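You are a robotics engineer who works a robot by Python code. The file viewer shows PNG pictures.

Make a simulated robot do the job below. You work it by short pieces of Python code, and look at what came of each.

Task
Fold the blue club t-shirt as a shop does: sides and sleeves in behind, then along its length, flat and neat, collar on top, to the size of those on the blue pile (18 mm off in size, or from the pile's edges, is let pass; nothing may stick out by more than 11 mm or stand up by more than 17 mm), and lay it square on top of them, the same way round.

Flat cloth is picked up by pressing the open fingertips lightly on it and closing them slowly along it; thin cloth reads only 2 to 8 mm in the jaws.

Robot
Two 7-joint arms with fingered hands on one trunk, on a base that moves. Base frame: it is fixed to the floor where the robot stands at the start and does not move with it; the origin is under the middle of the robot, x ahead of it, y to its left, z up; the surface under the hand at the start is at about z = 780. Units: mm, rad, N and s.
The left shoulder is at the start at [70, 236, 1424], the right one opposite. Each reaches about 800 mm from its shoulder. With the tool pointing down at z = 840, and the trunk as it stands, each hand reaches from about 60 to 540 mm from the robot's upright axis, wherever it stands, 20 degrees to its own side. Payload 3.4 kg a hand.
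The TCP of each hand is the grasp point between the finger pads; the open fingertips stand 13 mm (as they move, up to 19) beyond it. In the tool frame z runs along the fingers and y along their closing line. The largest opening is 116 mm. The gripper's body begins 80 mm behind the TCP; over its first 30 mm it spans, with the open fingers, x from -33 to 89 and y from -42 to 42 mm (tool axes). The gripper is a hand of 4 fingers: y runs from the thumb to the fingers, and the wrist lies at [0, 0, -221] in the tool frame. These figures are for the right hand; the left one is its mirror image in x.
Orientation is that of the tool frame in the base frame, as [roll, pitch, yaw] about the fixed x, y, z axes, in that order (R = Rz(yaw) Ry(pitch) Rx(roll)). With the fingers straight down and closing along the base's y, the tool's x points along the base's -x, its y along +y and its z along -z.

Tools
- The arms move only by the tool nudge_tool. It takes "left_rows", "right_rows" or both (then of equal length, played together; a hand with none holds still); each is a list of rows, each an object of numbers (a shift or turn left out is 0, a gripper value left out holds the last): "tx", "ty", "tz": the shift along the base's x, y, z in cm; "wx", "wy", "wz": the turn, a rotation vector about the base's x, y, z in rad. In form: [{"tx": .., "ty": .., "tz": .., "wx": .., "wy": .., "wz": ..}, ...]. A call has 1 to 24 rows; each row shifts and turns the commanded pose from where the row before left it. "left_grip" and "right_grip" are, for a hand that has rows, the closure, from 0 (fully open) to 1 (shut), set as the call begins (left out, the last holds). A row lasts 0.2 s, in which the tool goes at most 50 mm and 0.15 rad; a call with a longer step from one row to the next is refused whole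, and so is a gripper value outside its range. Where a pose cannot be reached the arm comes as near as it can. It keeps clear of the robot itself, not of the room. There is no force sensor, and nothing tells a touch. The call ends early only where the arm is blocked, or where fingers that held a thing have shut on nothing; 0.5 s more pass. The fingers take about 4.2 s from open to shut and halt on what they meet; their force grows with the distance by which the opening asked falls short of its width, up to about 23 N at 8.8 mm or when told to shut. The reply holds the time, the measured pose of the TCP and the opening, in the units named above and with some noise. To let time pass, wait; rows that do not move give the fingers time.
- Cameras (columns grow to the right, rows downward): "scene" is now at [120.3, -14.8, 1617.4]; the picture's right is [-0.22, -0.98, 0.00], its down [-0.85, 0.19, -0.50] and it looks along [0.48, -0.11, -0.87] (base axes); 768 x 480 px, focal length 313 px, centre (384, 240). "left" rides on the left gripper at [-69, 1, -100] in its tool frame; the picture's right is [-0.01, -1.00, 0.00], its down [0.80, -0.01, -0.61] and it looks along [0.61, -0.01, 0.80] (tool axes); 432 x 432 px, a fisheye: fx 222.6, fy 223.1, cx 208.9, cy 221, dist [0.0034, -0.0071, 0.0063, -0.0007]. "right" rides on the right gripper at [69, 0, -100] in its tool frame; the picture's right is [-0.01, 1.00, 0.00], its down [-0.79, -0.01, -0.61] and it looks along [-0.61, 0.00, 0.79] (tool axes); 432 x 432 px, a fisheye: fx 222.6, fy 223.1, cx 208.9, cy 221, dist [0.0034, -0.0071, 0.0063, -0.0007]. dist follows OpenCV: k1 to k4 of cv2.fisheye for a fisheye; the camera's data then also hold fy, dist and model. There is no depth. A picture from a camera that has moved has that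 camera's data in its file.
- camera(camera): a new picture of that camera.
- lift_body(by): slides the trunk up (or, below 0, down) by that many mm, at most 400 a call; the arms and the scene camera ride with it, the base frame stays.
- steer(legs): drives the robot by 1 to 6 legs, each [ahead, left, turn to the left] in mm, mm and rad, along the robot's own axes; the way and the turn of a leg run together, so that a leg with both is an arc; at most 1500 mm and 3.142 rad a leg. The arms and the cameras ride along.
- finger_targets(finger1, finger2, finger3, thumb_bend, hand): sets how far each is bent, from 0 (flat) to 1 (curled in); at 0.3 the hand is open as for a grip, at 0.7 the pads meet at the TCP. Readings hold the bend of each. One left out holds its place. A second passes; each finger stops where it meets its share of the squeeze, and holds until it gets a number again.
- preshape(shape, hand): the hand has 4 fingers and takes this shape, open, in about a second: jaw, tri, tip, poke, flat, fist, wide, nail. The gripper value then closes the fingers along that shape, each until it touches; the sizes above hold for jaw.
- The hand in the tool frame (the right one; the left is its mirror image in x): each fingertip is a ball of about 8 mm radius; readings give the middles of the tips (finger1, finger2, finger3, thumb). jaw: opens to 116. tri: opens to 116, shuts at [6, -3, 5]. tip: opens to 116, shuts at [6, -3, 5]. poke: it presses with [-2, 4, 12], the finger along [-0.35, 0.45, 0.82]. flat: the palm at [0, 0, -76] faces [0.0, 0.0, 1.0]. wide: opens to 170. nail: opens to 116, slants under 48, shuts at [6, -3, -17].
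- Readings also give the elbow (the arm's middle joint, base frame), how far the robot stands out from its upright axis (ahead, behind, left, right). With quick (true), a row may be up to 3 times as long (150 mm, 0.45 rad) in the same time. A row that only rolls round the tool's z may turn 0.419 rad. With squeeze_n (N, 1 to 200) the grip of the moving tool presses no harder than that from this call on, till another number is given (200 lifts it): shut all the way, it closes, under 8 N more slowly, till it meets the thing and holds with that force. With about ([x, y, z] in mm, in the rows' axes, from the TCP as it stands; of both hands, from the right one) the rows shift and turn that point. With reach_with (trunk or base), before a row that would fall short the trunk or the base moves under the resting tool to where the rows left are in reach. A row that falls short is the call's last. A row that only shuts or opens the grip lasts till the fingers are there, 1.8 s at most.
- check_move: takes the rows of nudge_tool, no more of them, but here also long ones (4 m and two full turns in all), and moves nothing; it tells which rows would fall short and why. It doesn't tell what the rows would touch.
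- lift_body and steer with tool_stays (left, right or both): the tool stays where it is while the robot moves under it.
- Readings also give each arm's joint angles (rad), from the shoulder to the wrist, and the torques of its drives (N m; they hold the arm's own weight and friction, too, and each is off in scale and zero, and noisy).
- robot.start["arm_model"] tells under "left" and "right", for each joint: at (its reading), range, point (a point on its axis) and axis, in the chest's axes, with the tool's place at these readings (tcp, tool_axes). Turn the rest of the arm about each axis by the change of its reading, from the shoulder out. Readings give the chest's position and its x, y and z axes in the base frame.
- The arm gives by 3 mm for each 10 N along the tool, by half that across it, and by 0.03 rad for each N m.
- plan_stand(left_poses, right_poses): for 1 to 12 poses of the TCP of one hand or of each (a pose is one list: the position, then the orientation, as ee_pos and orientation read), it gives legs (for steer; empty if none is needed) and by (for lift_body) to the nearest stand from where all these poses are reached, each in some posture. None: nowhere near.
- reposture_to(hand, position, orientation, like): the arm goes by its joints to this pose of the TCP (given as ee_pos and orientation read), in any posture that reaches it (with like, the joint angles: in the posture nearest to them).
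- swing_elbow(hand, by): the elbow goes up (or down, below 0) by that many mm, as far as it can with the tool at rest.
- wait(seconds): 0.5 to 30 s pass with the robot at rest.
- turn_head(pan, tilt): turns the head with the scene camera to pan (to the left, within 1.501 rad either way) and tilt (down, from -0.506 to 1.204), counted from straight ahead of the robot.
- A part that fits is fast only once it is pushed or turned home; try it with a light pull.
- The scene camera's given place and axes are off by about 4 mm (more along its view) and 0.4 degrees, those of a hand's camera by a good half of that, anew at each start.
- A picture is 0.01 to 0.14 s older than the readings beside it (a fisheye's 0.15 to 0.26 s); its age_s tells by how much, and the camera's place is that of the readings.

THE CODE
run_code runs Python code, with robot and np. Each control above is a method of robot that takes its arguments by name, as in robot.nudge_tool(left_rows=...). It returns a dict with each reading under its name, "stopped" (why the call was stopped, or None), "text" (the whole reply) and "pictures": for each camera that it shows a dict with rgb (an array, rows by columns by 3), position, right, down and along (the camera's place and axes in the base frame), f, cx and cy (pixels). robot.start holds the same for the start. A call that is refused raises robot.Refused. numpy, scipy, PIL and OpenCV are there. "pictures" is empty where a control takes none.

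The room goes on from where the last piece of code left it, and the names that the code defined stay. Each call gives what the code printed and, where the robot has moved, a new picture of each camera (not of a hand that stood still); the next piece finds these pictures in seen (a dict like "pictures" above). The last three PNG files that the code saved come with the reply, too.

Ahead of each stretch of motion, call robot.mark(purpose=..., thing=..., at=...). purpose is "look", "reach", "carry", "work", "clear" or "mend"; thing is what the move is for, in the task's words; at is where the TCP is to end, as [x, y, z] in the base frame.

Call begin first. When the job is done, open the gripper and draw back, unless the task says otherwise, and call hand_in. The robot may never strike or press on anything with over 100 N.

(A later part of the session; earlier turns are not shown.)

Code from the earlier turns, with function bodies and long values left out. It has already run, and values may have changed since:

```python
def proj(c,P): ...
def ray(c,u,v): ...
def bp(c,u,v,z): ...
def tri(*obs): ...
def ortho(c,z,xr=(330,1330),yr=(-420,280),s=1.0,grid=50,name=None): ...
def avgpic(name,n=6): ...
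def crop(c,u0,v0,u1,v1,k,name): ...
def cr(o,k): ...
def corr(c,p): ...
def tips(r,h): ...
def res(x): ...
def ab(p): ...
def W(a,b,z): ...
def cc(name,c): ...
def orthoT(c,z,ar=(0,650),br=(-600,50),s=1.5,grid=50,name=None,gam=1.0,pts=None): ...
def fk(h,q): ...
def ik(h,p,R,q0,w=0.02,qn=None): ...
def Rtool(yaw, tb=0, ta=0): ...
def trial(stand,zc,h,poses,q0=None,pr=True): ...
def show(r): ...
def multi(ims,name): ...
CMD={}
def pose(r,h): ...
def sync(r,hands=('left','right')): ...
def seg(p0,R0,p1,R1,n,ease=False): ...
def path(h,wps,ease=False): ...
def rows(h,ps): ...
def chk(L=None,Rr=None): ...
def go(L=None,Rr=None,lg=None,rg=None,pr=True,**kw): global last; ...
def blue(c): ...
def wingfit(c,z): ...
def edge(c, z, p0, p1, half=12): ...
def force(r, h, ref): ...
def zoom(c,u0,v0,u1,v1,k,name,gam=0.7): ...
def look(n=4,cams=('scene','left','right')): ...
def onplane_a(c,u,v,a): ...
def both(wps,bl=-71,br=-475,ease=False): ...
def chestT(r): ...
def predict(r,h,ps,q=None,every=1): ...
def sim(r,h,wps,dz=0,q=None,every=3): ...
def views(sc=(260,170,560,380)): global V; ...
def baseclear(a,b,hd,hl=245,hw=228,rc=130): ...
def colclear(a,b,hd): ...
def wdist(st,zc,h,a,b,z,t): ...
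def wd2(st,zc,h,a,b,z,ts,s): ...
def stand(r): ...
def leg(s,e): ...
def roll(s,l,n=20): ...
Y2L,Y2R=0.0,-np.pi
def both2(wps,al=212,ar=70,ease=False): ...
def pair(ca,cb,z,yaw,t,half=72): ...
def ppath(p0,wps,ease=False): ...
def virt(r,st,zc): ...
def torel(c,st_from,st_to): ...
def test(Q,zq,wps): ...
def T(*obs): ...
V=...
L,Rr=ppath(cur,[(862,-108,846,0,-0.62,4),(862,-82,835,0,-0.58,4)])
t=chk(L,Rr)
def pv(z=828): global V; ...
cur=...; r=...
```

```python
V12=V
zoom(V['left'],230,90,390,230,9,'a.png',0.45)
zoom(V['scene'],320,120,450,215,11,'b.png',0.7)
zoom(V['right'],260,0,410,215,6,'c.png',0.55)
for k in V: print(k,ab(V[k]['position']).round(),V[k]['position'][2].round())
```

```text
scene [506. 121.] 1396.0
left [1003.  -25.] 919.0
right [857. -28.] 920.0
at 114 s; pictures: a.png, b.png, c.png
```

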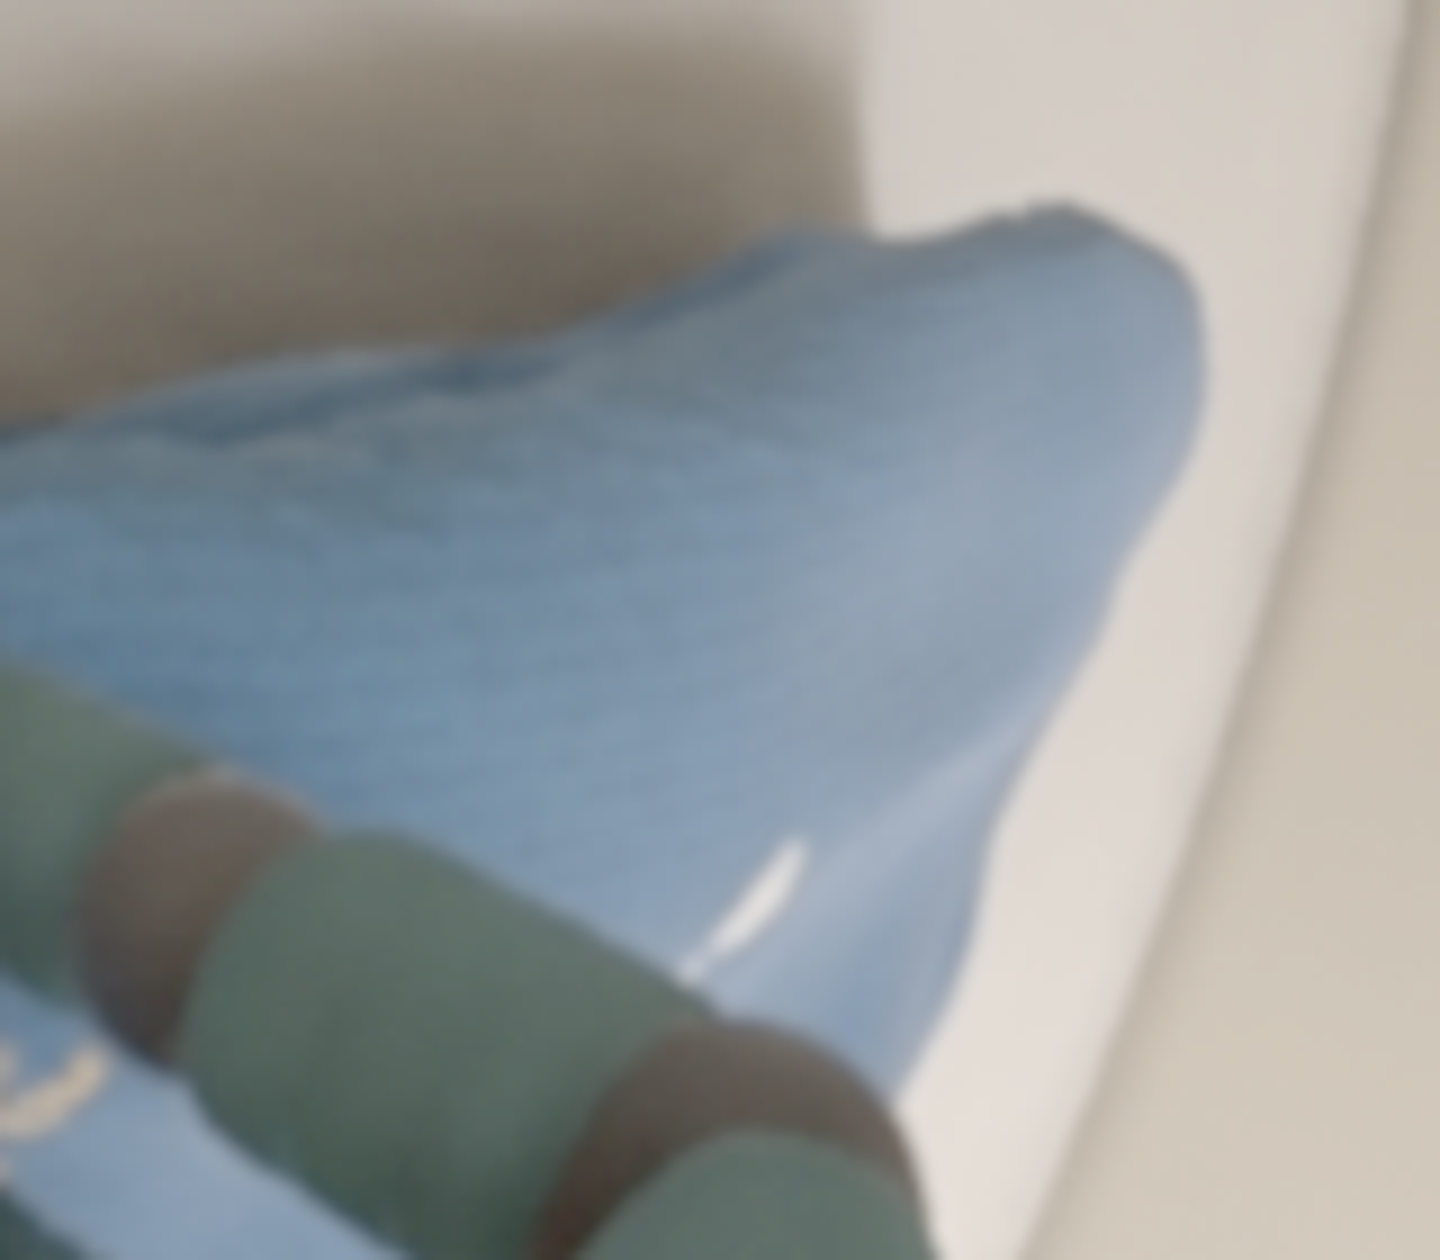

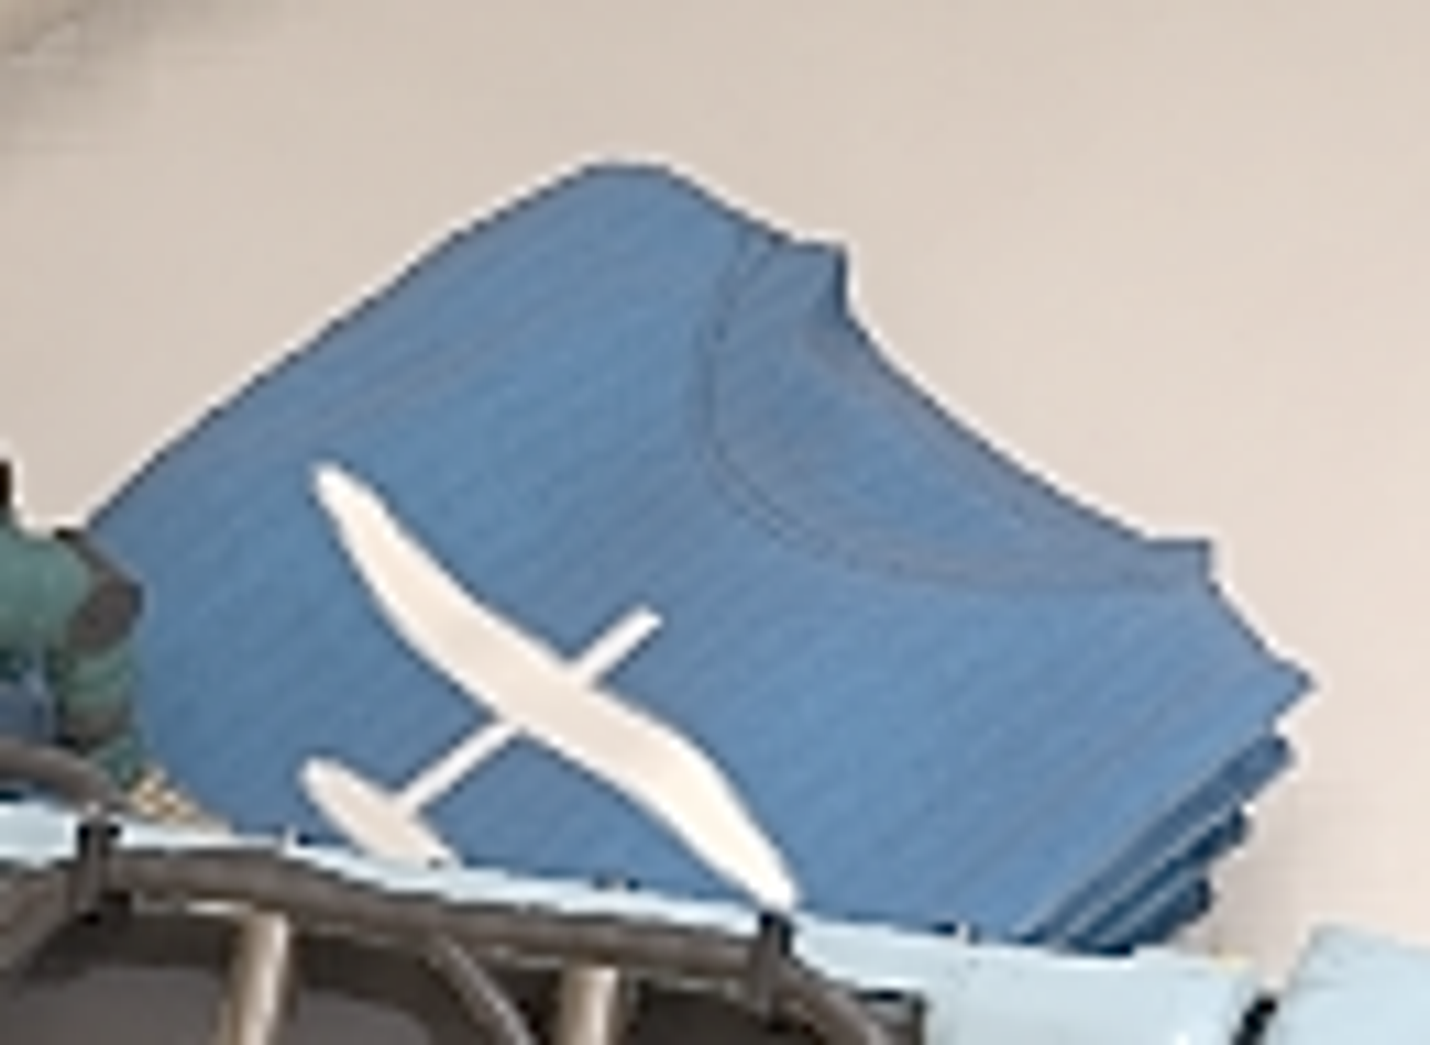

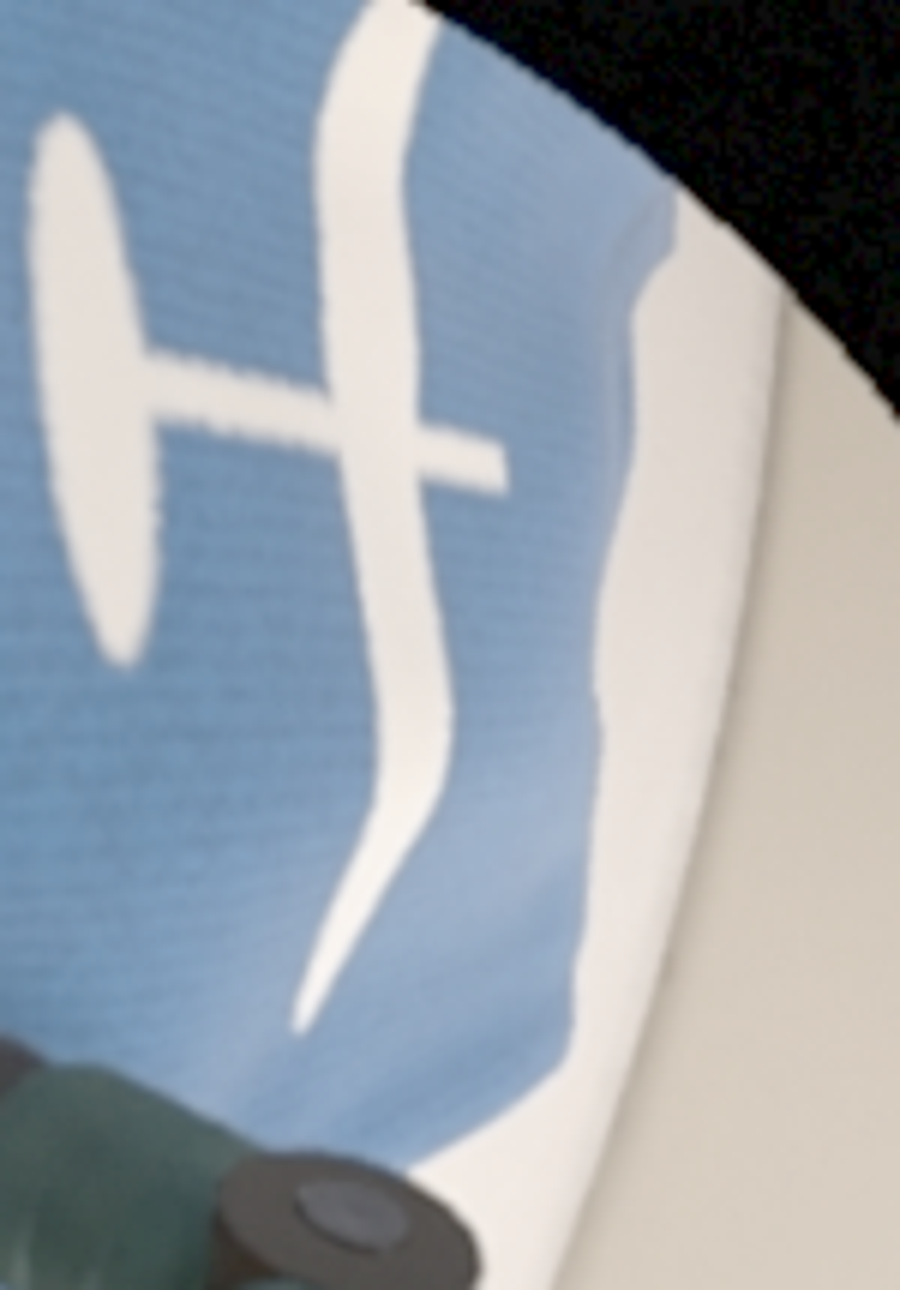

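```python
print('near shoulder',T((V['scene'],320+1315/11,120+685/11),(V['right'],260+570/6,1068/6)))
print('far shoulder',T((V['scene'],320+640/11,120+163/11),(V['left'],230+1200/9,90+320/9)))
print('wing n',T((V['scene'],320+790/11,120+903/11),(V['right'],260+298/6,1033/6)),'wing f',T((V['scene'],320+320/11,120+466/11),(V['left'],230+800/9,90+840/9)))
print('nose',T((V['scene'],320+655/11,120+617/11),(V['right'],260+505/6,470/6)))
def pp(ca,cb,z,t,half,n):
    o=pair(ca,cb,z,0,t,half); return seg(*CMD['left'],*o['left'],n),seg(*CMD['right'],*o['right'],n)
L,Rr=pp(856,-72,838,-0.55,70.5,5)
r=go(L,Rr)
robot.mark(purpose='clear',thing='folded blue club t-shirt on the pile',at=W(928,-45,880).tolist())
L,Rr=pp(856,-55,848,-0.55,71,6)
t=chk(L,Rr)
r=go(L,Rr,lg=0.48,rg=0.48)
pv(835)
```

```text
near shoulder (array([ 759.7, -285.1,  842.8]), array([0.3, 0.3]))
far shoulder (array([ 972.8, -290.9,  834.3]), array([0.5, 0.5]))
wing n (array([ 792.8, -167.6,  842.7]), array([0.1, 0.1])) wing f (array([ 935.8, -166.7,  853.3]), array([0.6, 0.6]))
nose (array([ 865.7, -197.6,  843.2]), array([0.7, 0.7]))
left ab [925.8 -71.8] z 837.8 rpy [-2.587, -0.002, -3.0] open 13.3 elbow [905. 337.] 1115.0 q [0.983, 1.021, -1.381, 1.738, -1.955, 0.759, 0.049] tq [7.56, 3.48, 4.54, 1.73, 0.09, 0.34, 0.07]
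right ab [784.7 -71.6] z 837.6 rpy [2.587, -0.004, 0.138] open 11.5 elbow [514. -92.] 1078.0 q [1.056, -0.326, -1.616, 1.059, 0.611, -1.74, 2.124] tq [7.85, -4.4, 4.88, 2.84, 0.39, 0.23, 0.08]
base [421.3 204.7] -0.863 chest [795.4, 473.7, 1202.6] out [580.0, 260.0, 520.0, 300.0] t 119.4 stopped None
  left meas-cmd [-0.7  0.2 -0.2] [-0.005  0.002  0.004] tips [[-18.7, 8.8, 2.0], [18.4, 8.1, 3.2], [19.4, -9.8, 3.2], [-18.8, -9.5, 2.1]]
  right meas-cmd [-0.8  0.4 -0.4] [-0.005 -0.004 -0.   ] tips [[19.6, 11.4, 2.5], [-19.5, 9.8, 3.6], [-19.5, -7.2, 1.8], [18.9, -9.7, 3.9]]
every row is in reach
left fingertips at the last pose, as now bent (base frame): [[1346.0, 296.0, 840.0], [1308.0, 290.0, 839.0], [1310.0, 274.0, 849.0], [1348.0, 280.0, 850.0]]
right fingertips at the last pose, as now bent (base frame): [[1207.0, 259.0, 850.0], [1169.0, 255.0, 850.0], [1167.0, 270.0, 842.0], [1205.0, 276.0, 840.0]]
left ab [925.5 -54.2] z 846.4 rpy [-2.592, -0.002, -3.002] open 60.9 elbow [906. 354.] 1123.0 q [0.979, 1.087, -1.374, 1.806, -1.944, 0.764, 0.049] tq [9.6, 3.37, 6.89, 1.52, 0.04, -0.4, -0.02]
right ab [783.5 -54.3] z 846.9 rpy [2.592, -0.002, 0.138] open 60.4 elbow [523. -91.] 1094.0 q [1.127, -0.356, -1.691, 1.082, 0.735, -1.74, 2.194] tq [10.11, -3.88, 5.23, 1.59, -0.53, -0.15, 0.1]
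base [421.3 204.7] -0.863 chest [795.7, 474.1, 1203.2] out [580.0, 260.0, 540.0, 300.0] t 122.1 stopped None
  left meas-cmd [-1.5  0.8 -1.6] [0.    0.002 0.002] tips [[-18.4, 37.3, 5.3], [18.6, 39.4, 4.0], [18.2, -37.9, 4.9], [-19.2, -37.5, 5.4]]
  right meas-cmd [-1.5  0.7 -1.1] [ 0.    -0.002  0.   ] tips [[18.7, 39.4, 3.9], [-18.6, 37.8, 4.4], [-19.5, -39.2, 4.8], [18.9, -37.3, 3.0]]
at 122 s; pictures: scene, right, left, c.png, b.png, a.png
```

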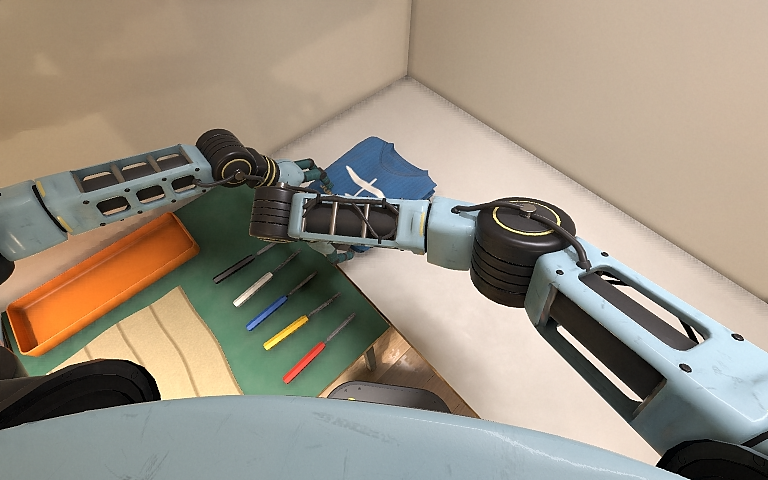

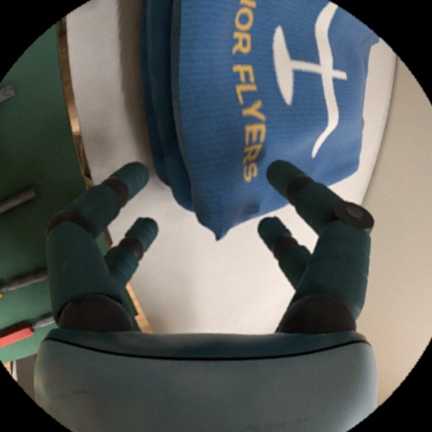

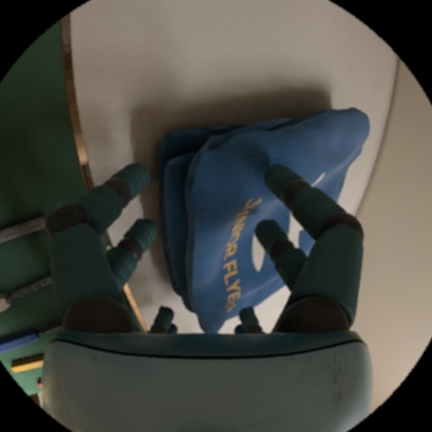

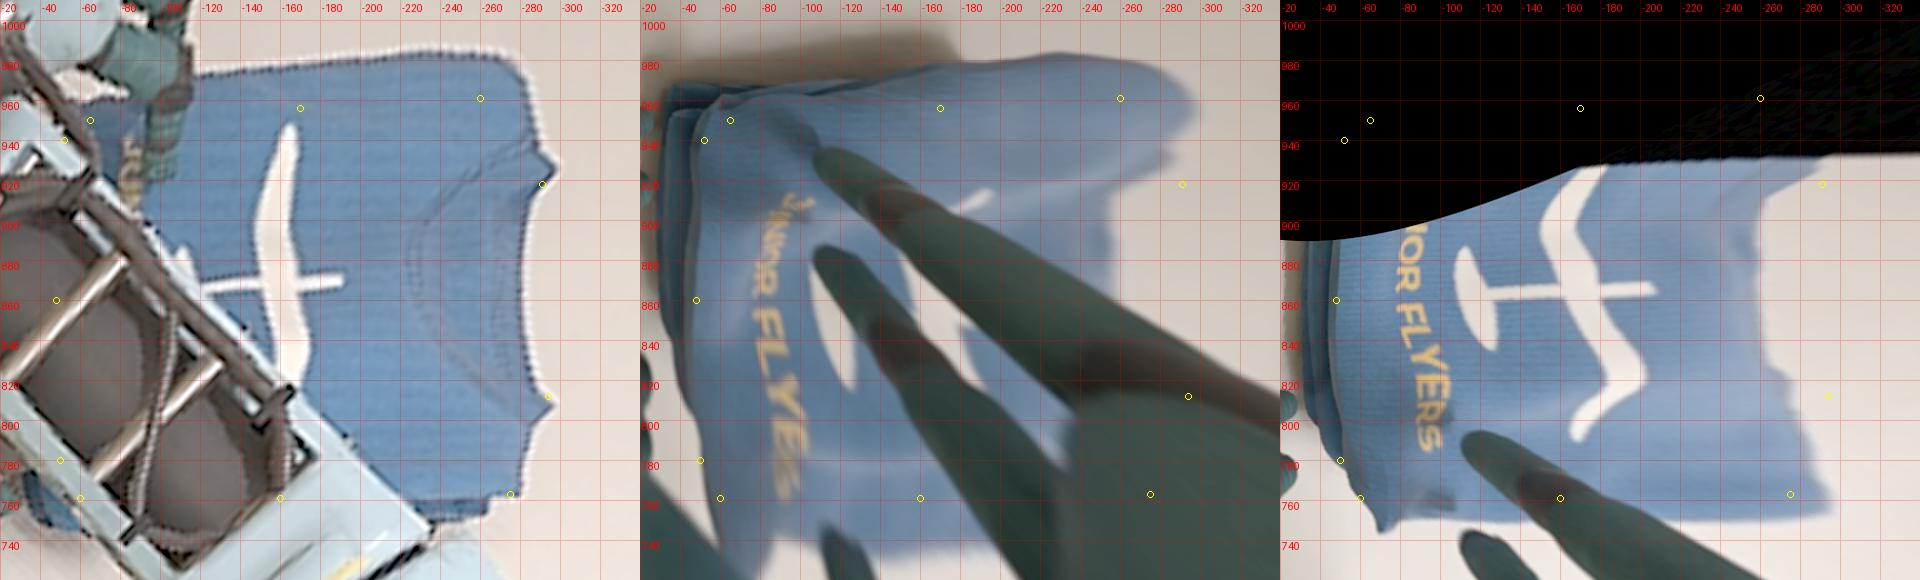

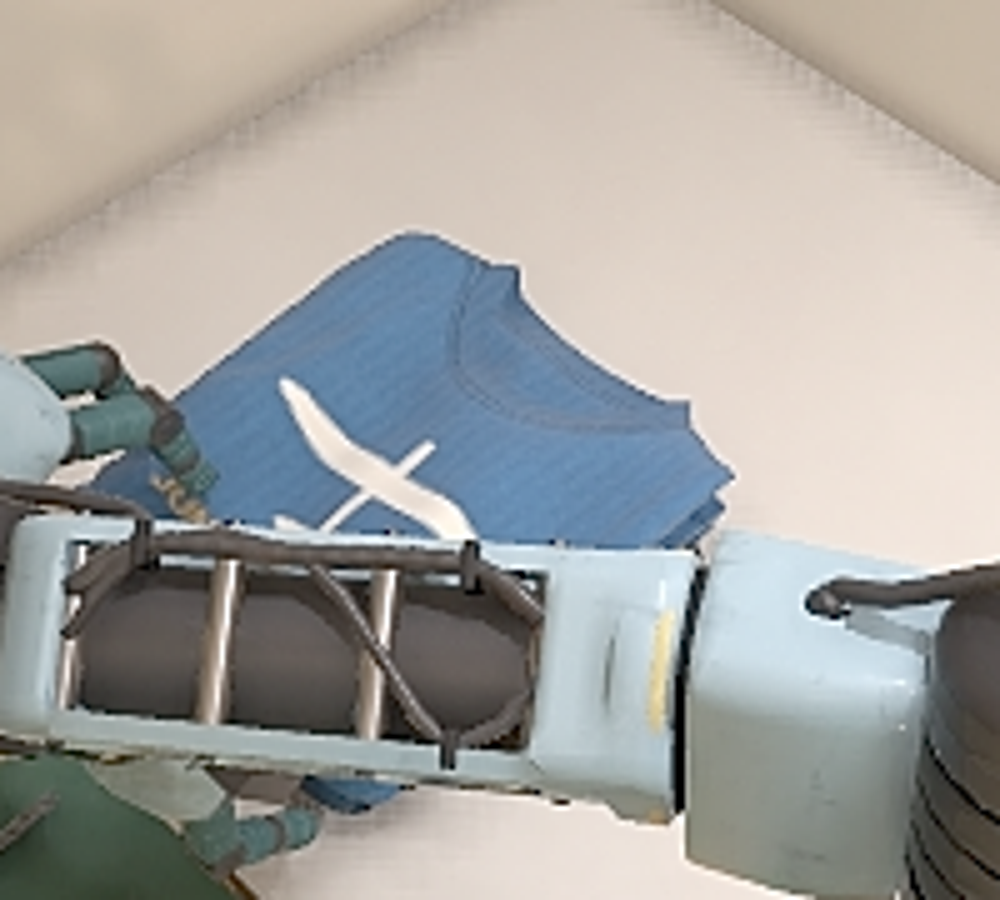

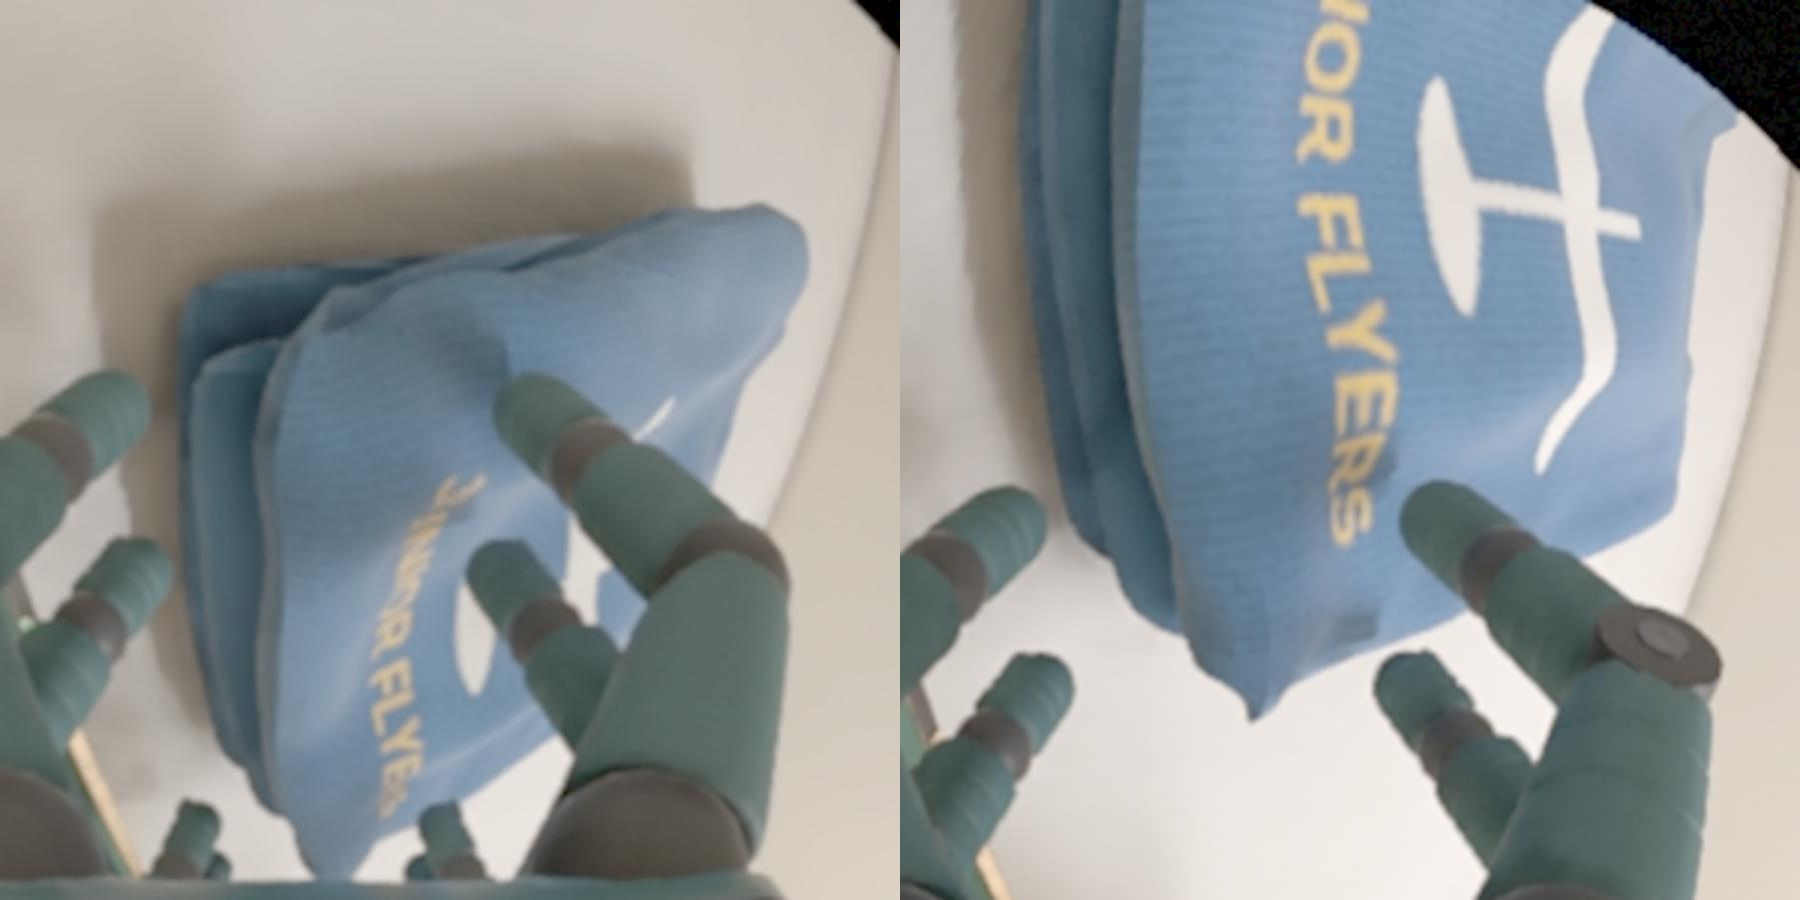

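```python
L=path('left',[(922,-52,885,Rtool(Y2L,0,-0.5),3),(915,-110,965,Rtool(Y2L,0,-0.35),5)])
Rr=path('right',[(778,-55,885,Rtool(Y2R,0,-0.55),3),(695,-115,965,Rtool(Y2R,0,-0.5),5)])
t=chk(L,Rr)
r=go(L,Rr)
V13=look(5)
Rr=path('right',[(590,-290,965,Rtool(Y2R,0,-0.5),7)],True)
t=chk(None,Rr)
r=go(None,Rr)
V14=look(6,('scene',))
pile=[(761,-60),(761,-160),(763,-275),(812,-294),(918,-291),(961,-260),(956,-170),(950,-65),(940,-52),(860,-48),(780,-50)]
for i,c in enumerate([V14['scene'],V13['left'],V13['right']]): orthoT(c,835,ar=(720,1010),br=(-330,-20),s=2,grid=20,name='/tmp/w/%d.jpg'%i,gam=0.6,pts=pile)
multi(['/tmp/w/%d.jpg'%i for i in range(3)],'c.png')
zoom(V14['scene'],295,120,455,265,8,'b.png',0.7)
zoom(V13['left'],90,70,390,330,4,'a.png',0.5)
```

```text
every row is in reach
left fingertips at the last pose, as now bent (base frame): [[1338.0, 267.0, 946.0], [1300.0, 263.0, 946.0], [1310.0, 191.0, 972.0], [1347.0, 196.0, 972.0]]
right fingertips at the last pose, as now bent (base frame): [[1130.0, 162.0, 979.0], [1092.0, 158.0, 979.0], [1083.0, 224.0, 941.0], [1120.0, 229.0, 942.0]]
left ab [ 913.8 -108.6] z 963.4 rpy [-2.791, 0.003, -3.002] open 60.8 elbow [916. 273.] 1157.0 q [1.306, 0.841, -1.321, 1.686, -1.787, 1.292, 0.119] tq [12.06, 1.46, 7.08, 1.25, -0.01, -0.27, 0.03]
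right ab [ 693.8 -113.9] z 964.5 rpy [2.641, -0.002, 0.134] open 60.4 elbow [ 467. -209.] 1206.9 q [1.602, 0.089, -1.728, 1.791, 1.227, -1.785, 2.398] tq [11.95, 0.32, 6.92, -0.21, -0.42, -0.3, 0.12]
base [421.3 204.7] -0.863 chest [795.7, 473.2, 1203.1] out [610.0, 260.0, 490.0, 300.0] t 124.2 stopped None
  left meas-cmd [-1.2  1.4 -1.6] [-0.001 -0.003  0.002] tips [[-18.4, 37.3, 5.3], [18.6, 39.4, 4.0], [18.2, -37.9, 4.9], [-19.2, -37.5, 5.4]]
  right meas-cmd [-1.2  1.1 -0.5] [-0.001 -0.002 -0.004] tips [[18.7, 39.4, 3.9], [-18.6, 37.8, 4.4], [-19.5, -39.2, 4.8], [18.9, -37.3, 3.0]]
every row is in reach
right fingertips at the last pose, as now bent (base frame): [[1050.0, -25.0, 979.0], [1012.0, -30.0, 979.0], [1003.0, 37.0, 941.0], [1041.0, 41.0, 942.0]]
left ab [ 913.3 -109.2] z 963.4 rpy [-2.791, 0.003, -3.002] open 60.8 elbow [916. 273.] 1157.0 q [1.306, 0.843, -1.321, 1.688, -1.787, 1.29, 0.119] tq [11.61, 0.9, 6.93, 0.84, -0.1, -0.3, 0.02]
right ab [ 588.9 -289. ] z 964.5 rpy [2.642, 0.0, 0.134] open 60.4 elbow [ 303. -275.] 1220.0 q [1.677, 0.744, -1.824, 2.037, 1.105, -1.59, 2.033] tq [11.49, -0.17, 6.96, -0.48, -0.47, -0.13, 0.17]
base [421.3 204.7] -0.863 chest [794.9, 472.3, 1203.2] out [610.0, 260.0, 490.0, 470.0] t 126.9 stopped None
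  left meas-cmd [-1.7  0.8 -1.6] [-0.001 -0.003  0.002] tips [[-18.4, 37.3, 5.3], [18.6, 39.4, 4.0], [18.2, -37.9, 4.9], [-19.2, -37.5, 5.4]]
  right meas-cmd [-1.1  1.  -0.5] [ 0.    -0.    -0.004] tips [[18.7, 39.4, 3.9], [-18.6, 37.8, 4.4], [-19.5, -39.2, 4.8], [18.9, -37.3, 3.0]]
at 127 s; pictures: scene, right, left, c.png, b.png, a.png
```

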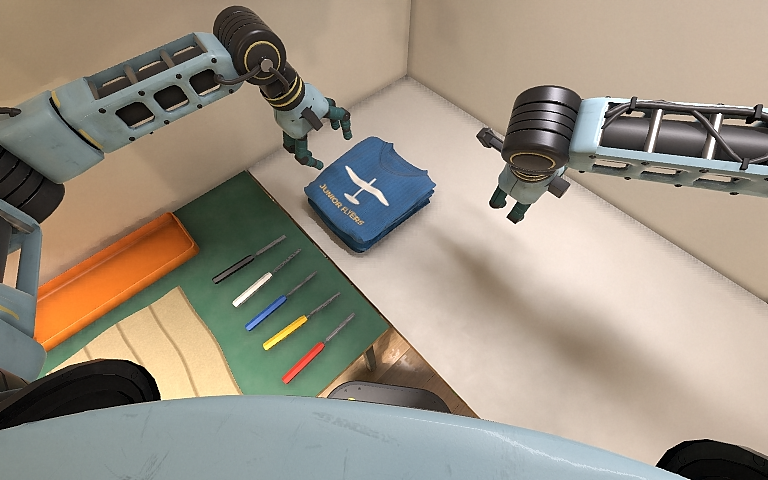

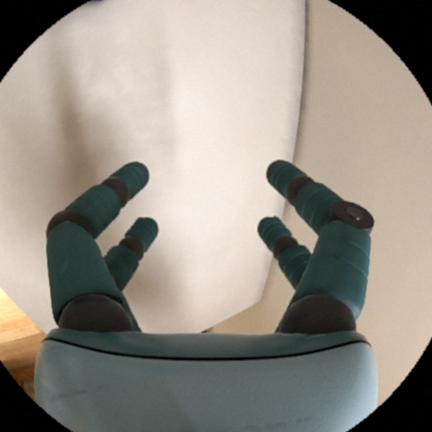

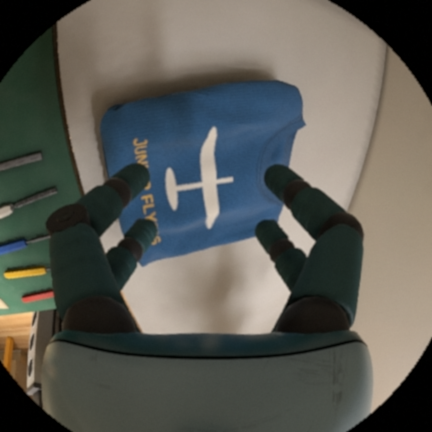

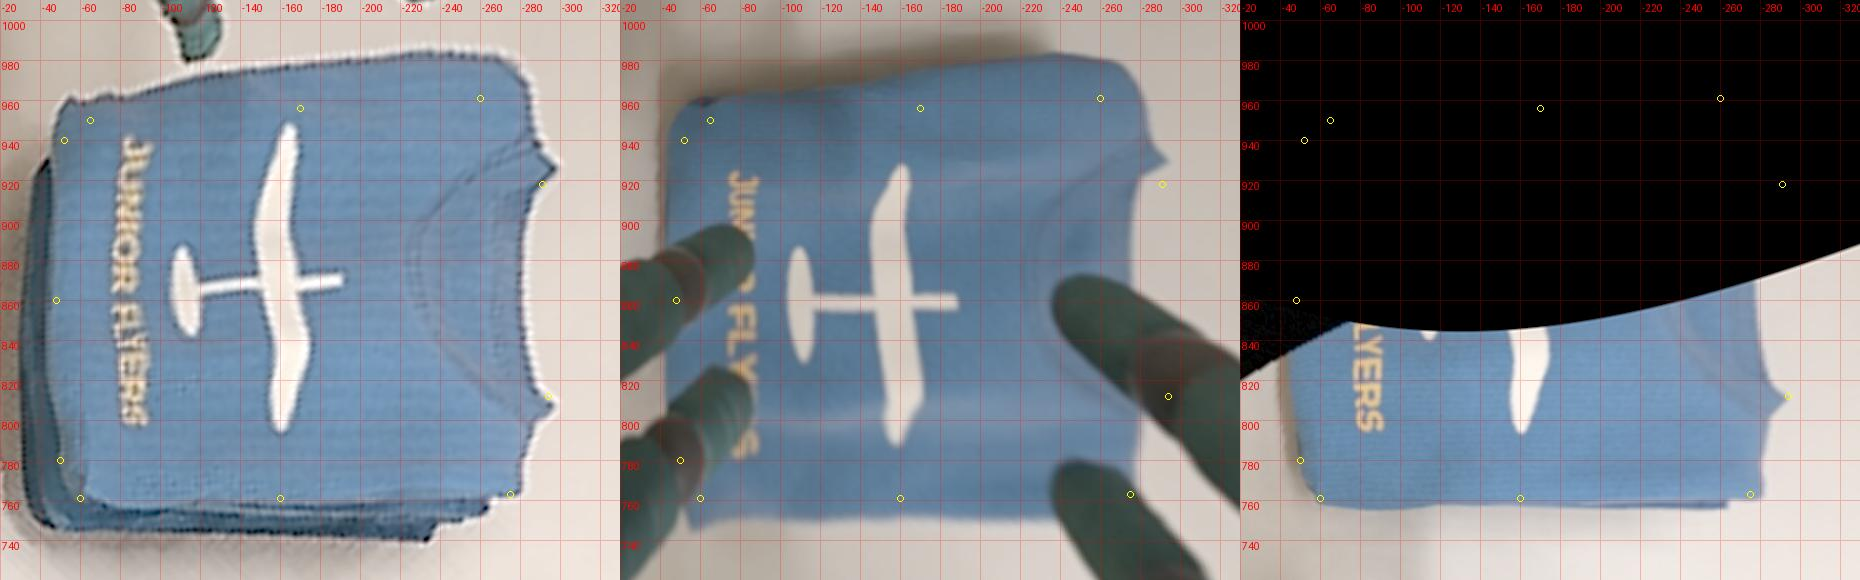

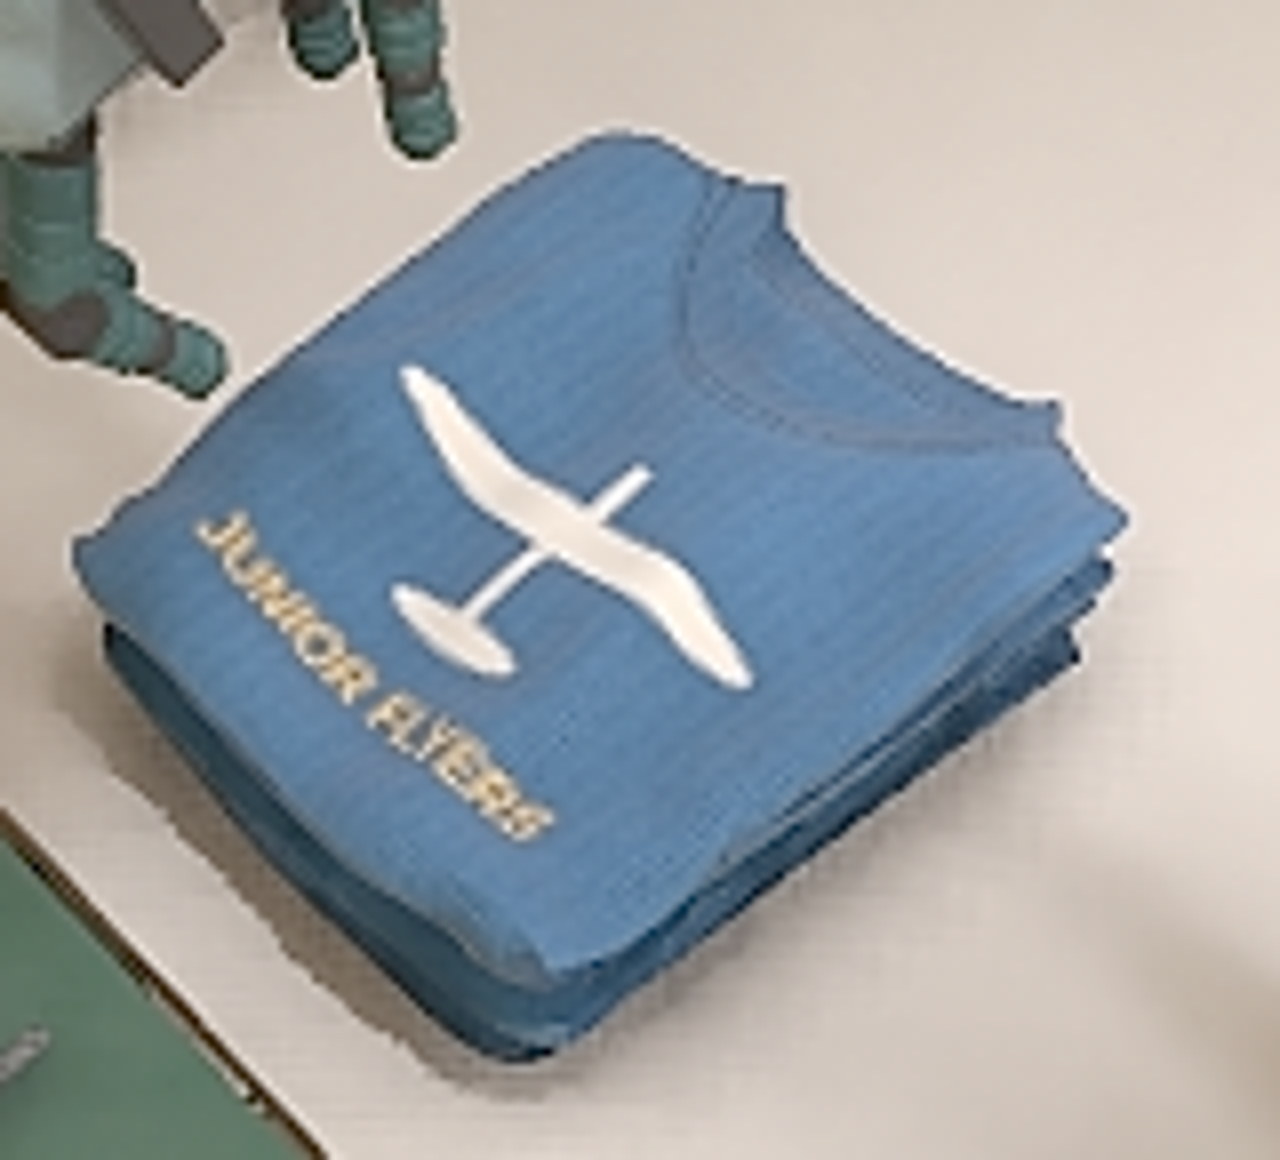

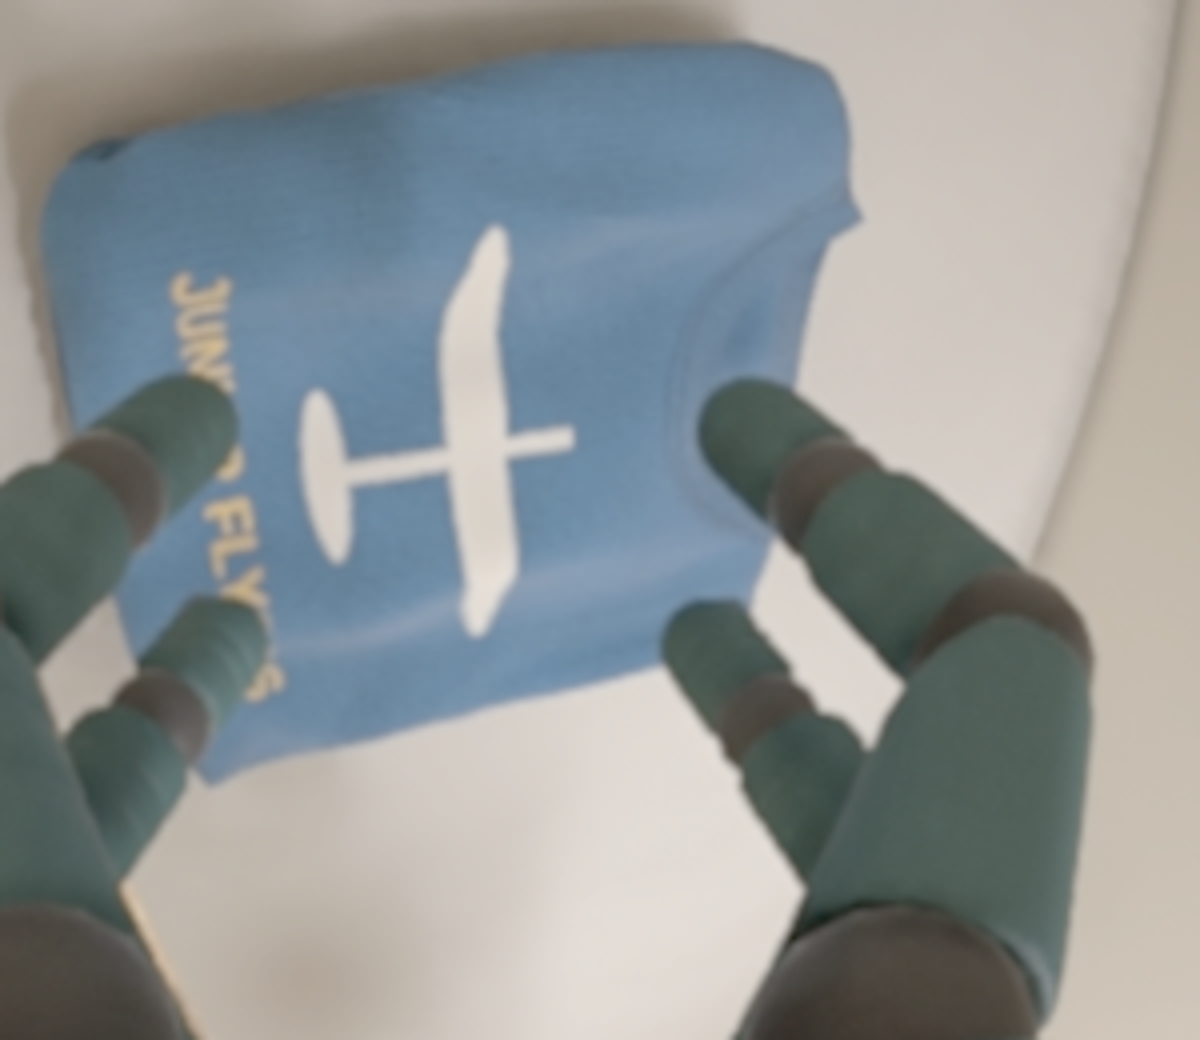

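```python
show(r)
```

```text
left ab [ 913.3 -109.2] z 963.4 rpy [-2.791, 0.003, -3.002] open 60.8 elbow [916. 273.] 1157.0 q [1.306, 0.843, -1.321, 1.688, -1.787, 1.29, 0.119] tq [11.61, 0.9, 6.93, 0.84, -0.1, -0.3, 0.02]
right ab [ 588.9 -289. ] z 964.5 rpy [2.642, 0.0, 0.134] open 60.4 elbow [ 303. -275.] 1220.0 q [1.677, 0.744, -1.824, 2.037, 1.105, -1.59, 2.033] tq [11.49, -0.17, 6.96, -0.48, -0.47, -0.13, 0.17]
base [421.3 204.7] -0.863 chest [794.9, 472.3, 1203.2] out [610.0, 260.0, 490.0, 470.0] t 126.9 stopped None
at 127 s; pictures: none, as the robot has not moved
```

```python
pv(835)
zoom(V['scene'],0,0,768,480,2,'d.png',0.8)
```

```text
at 127 s; pictures: b.png, a.png, d.png
```

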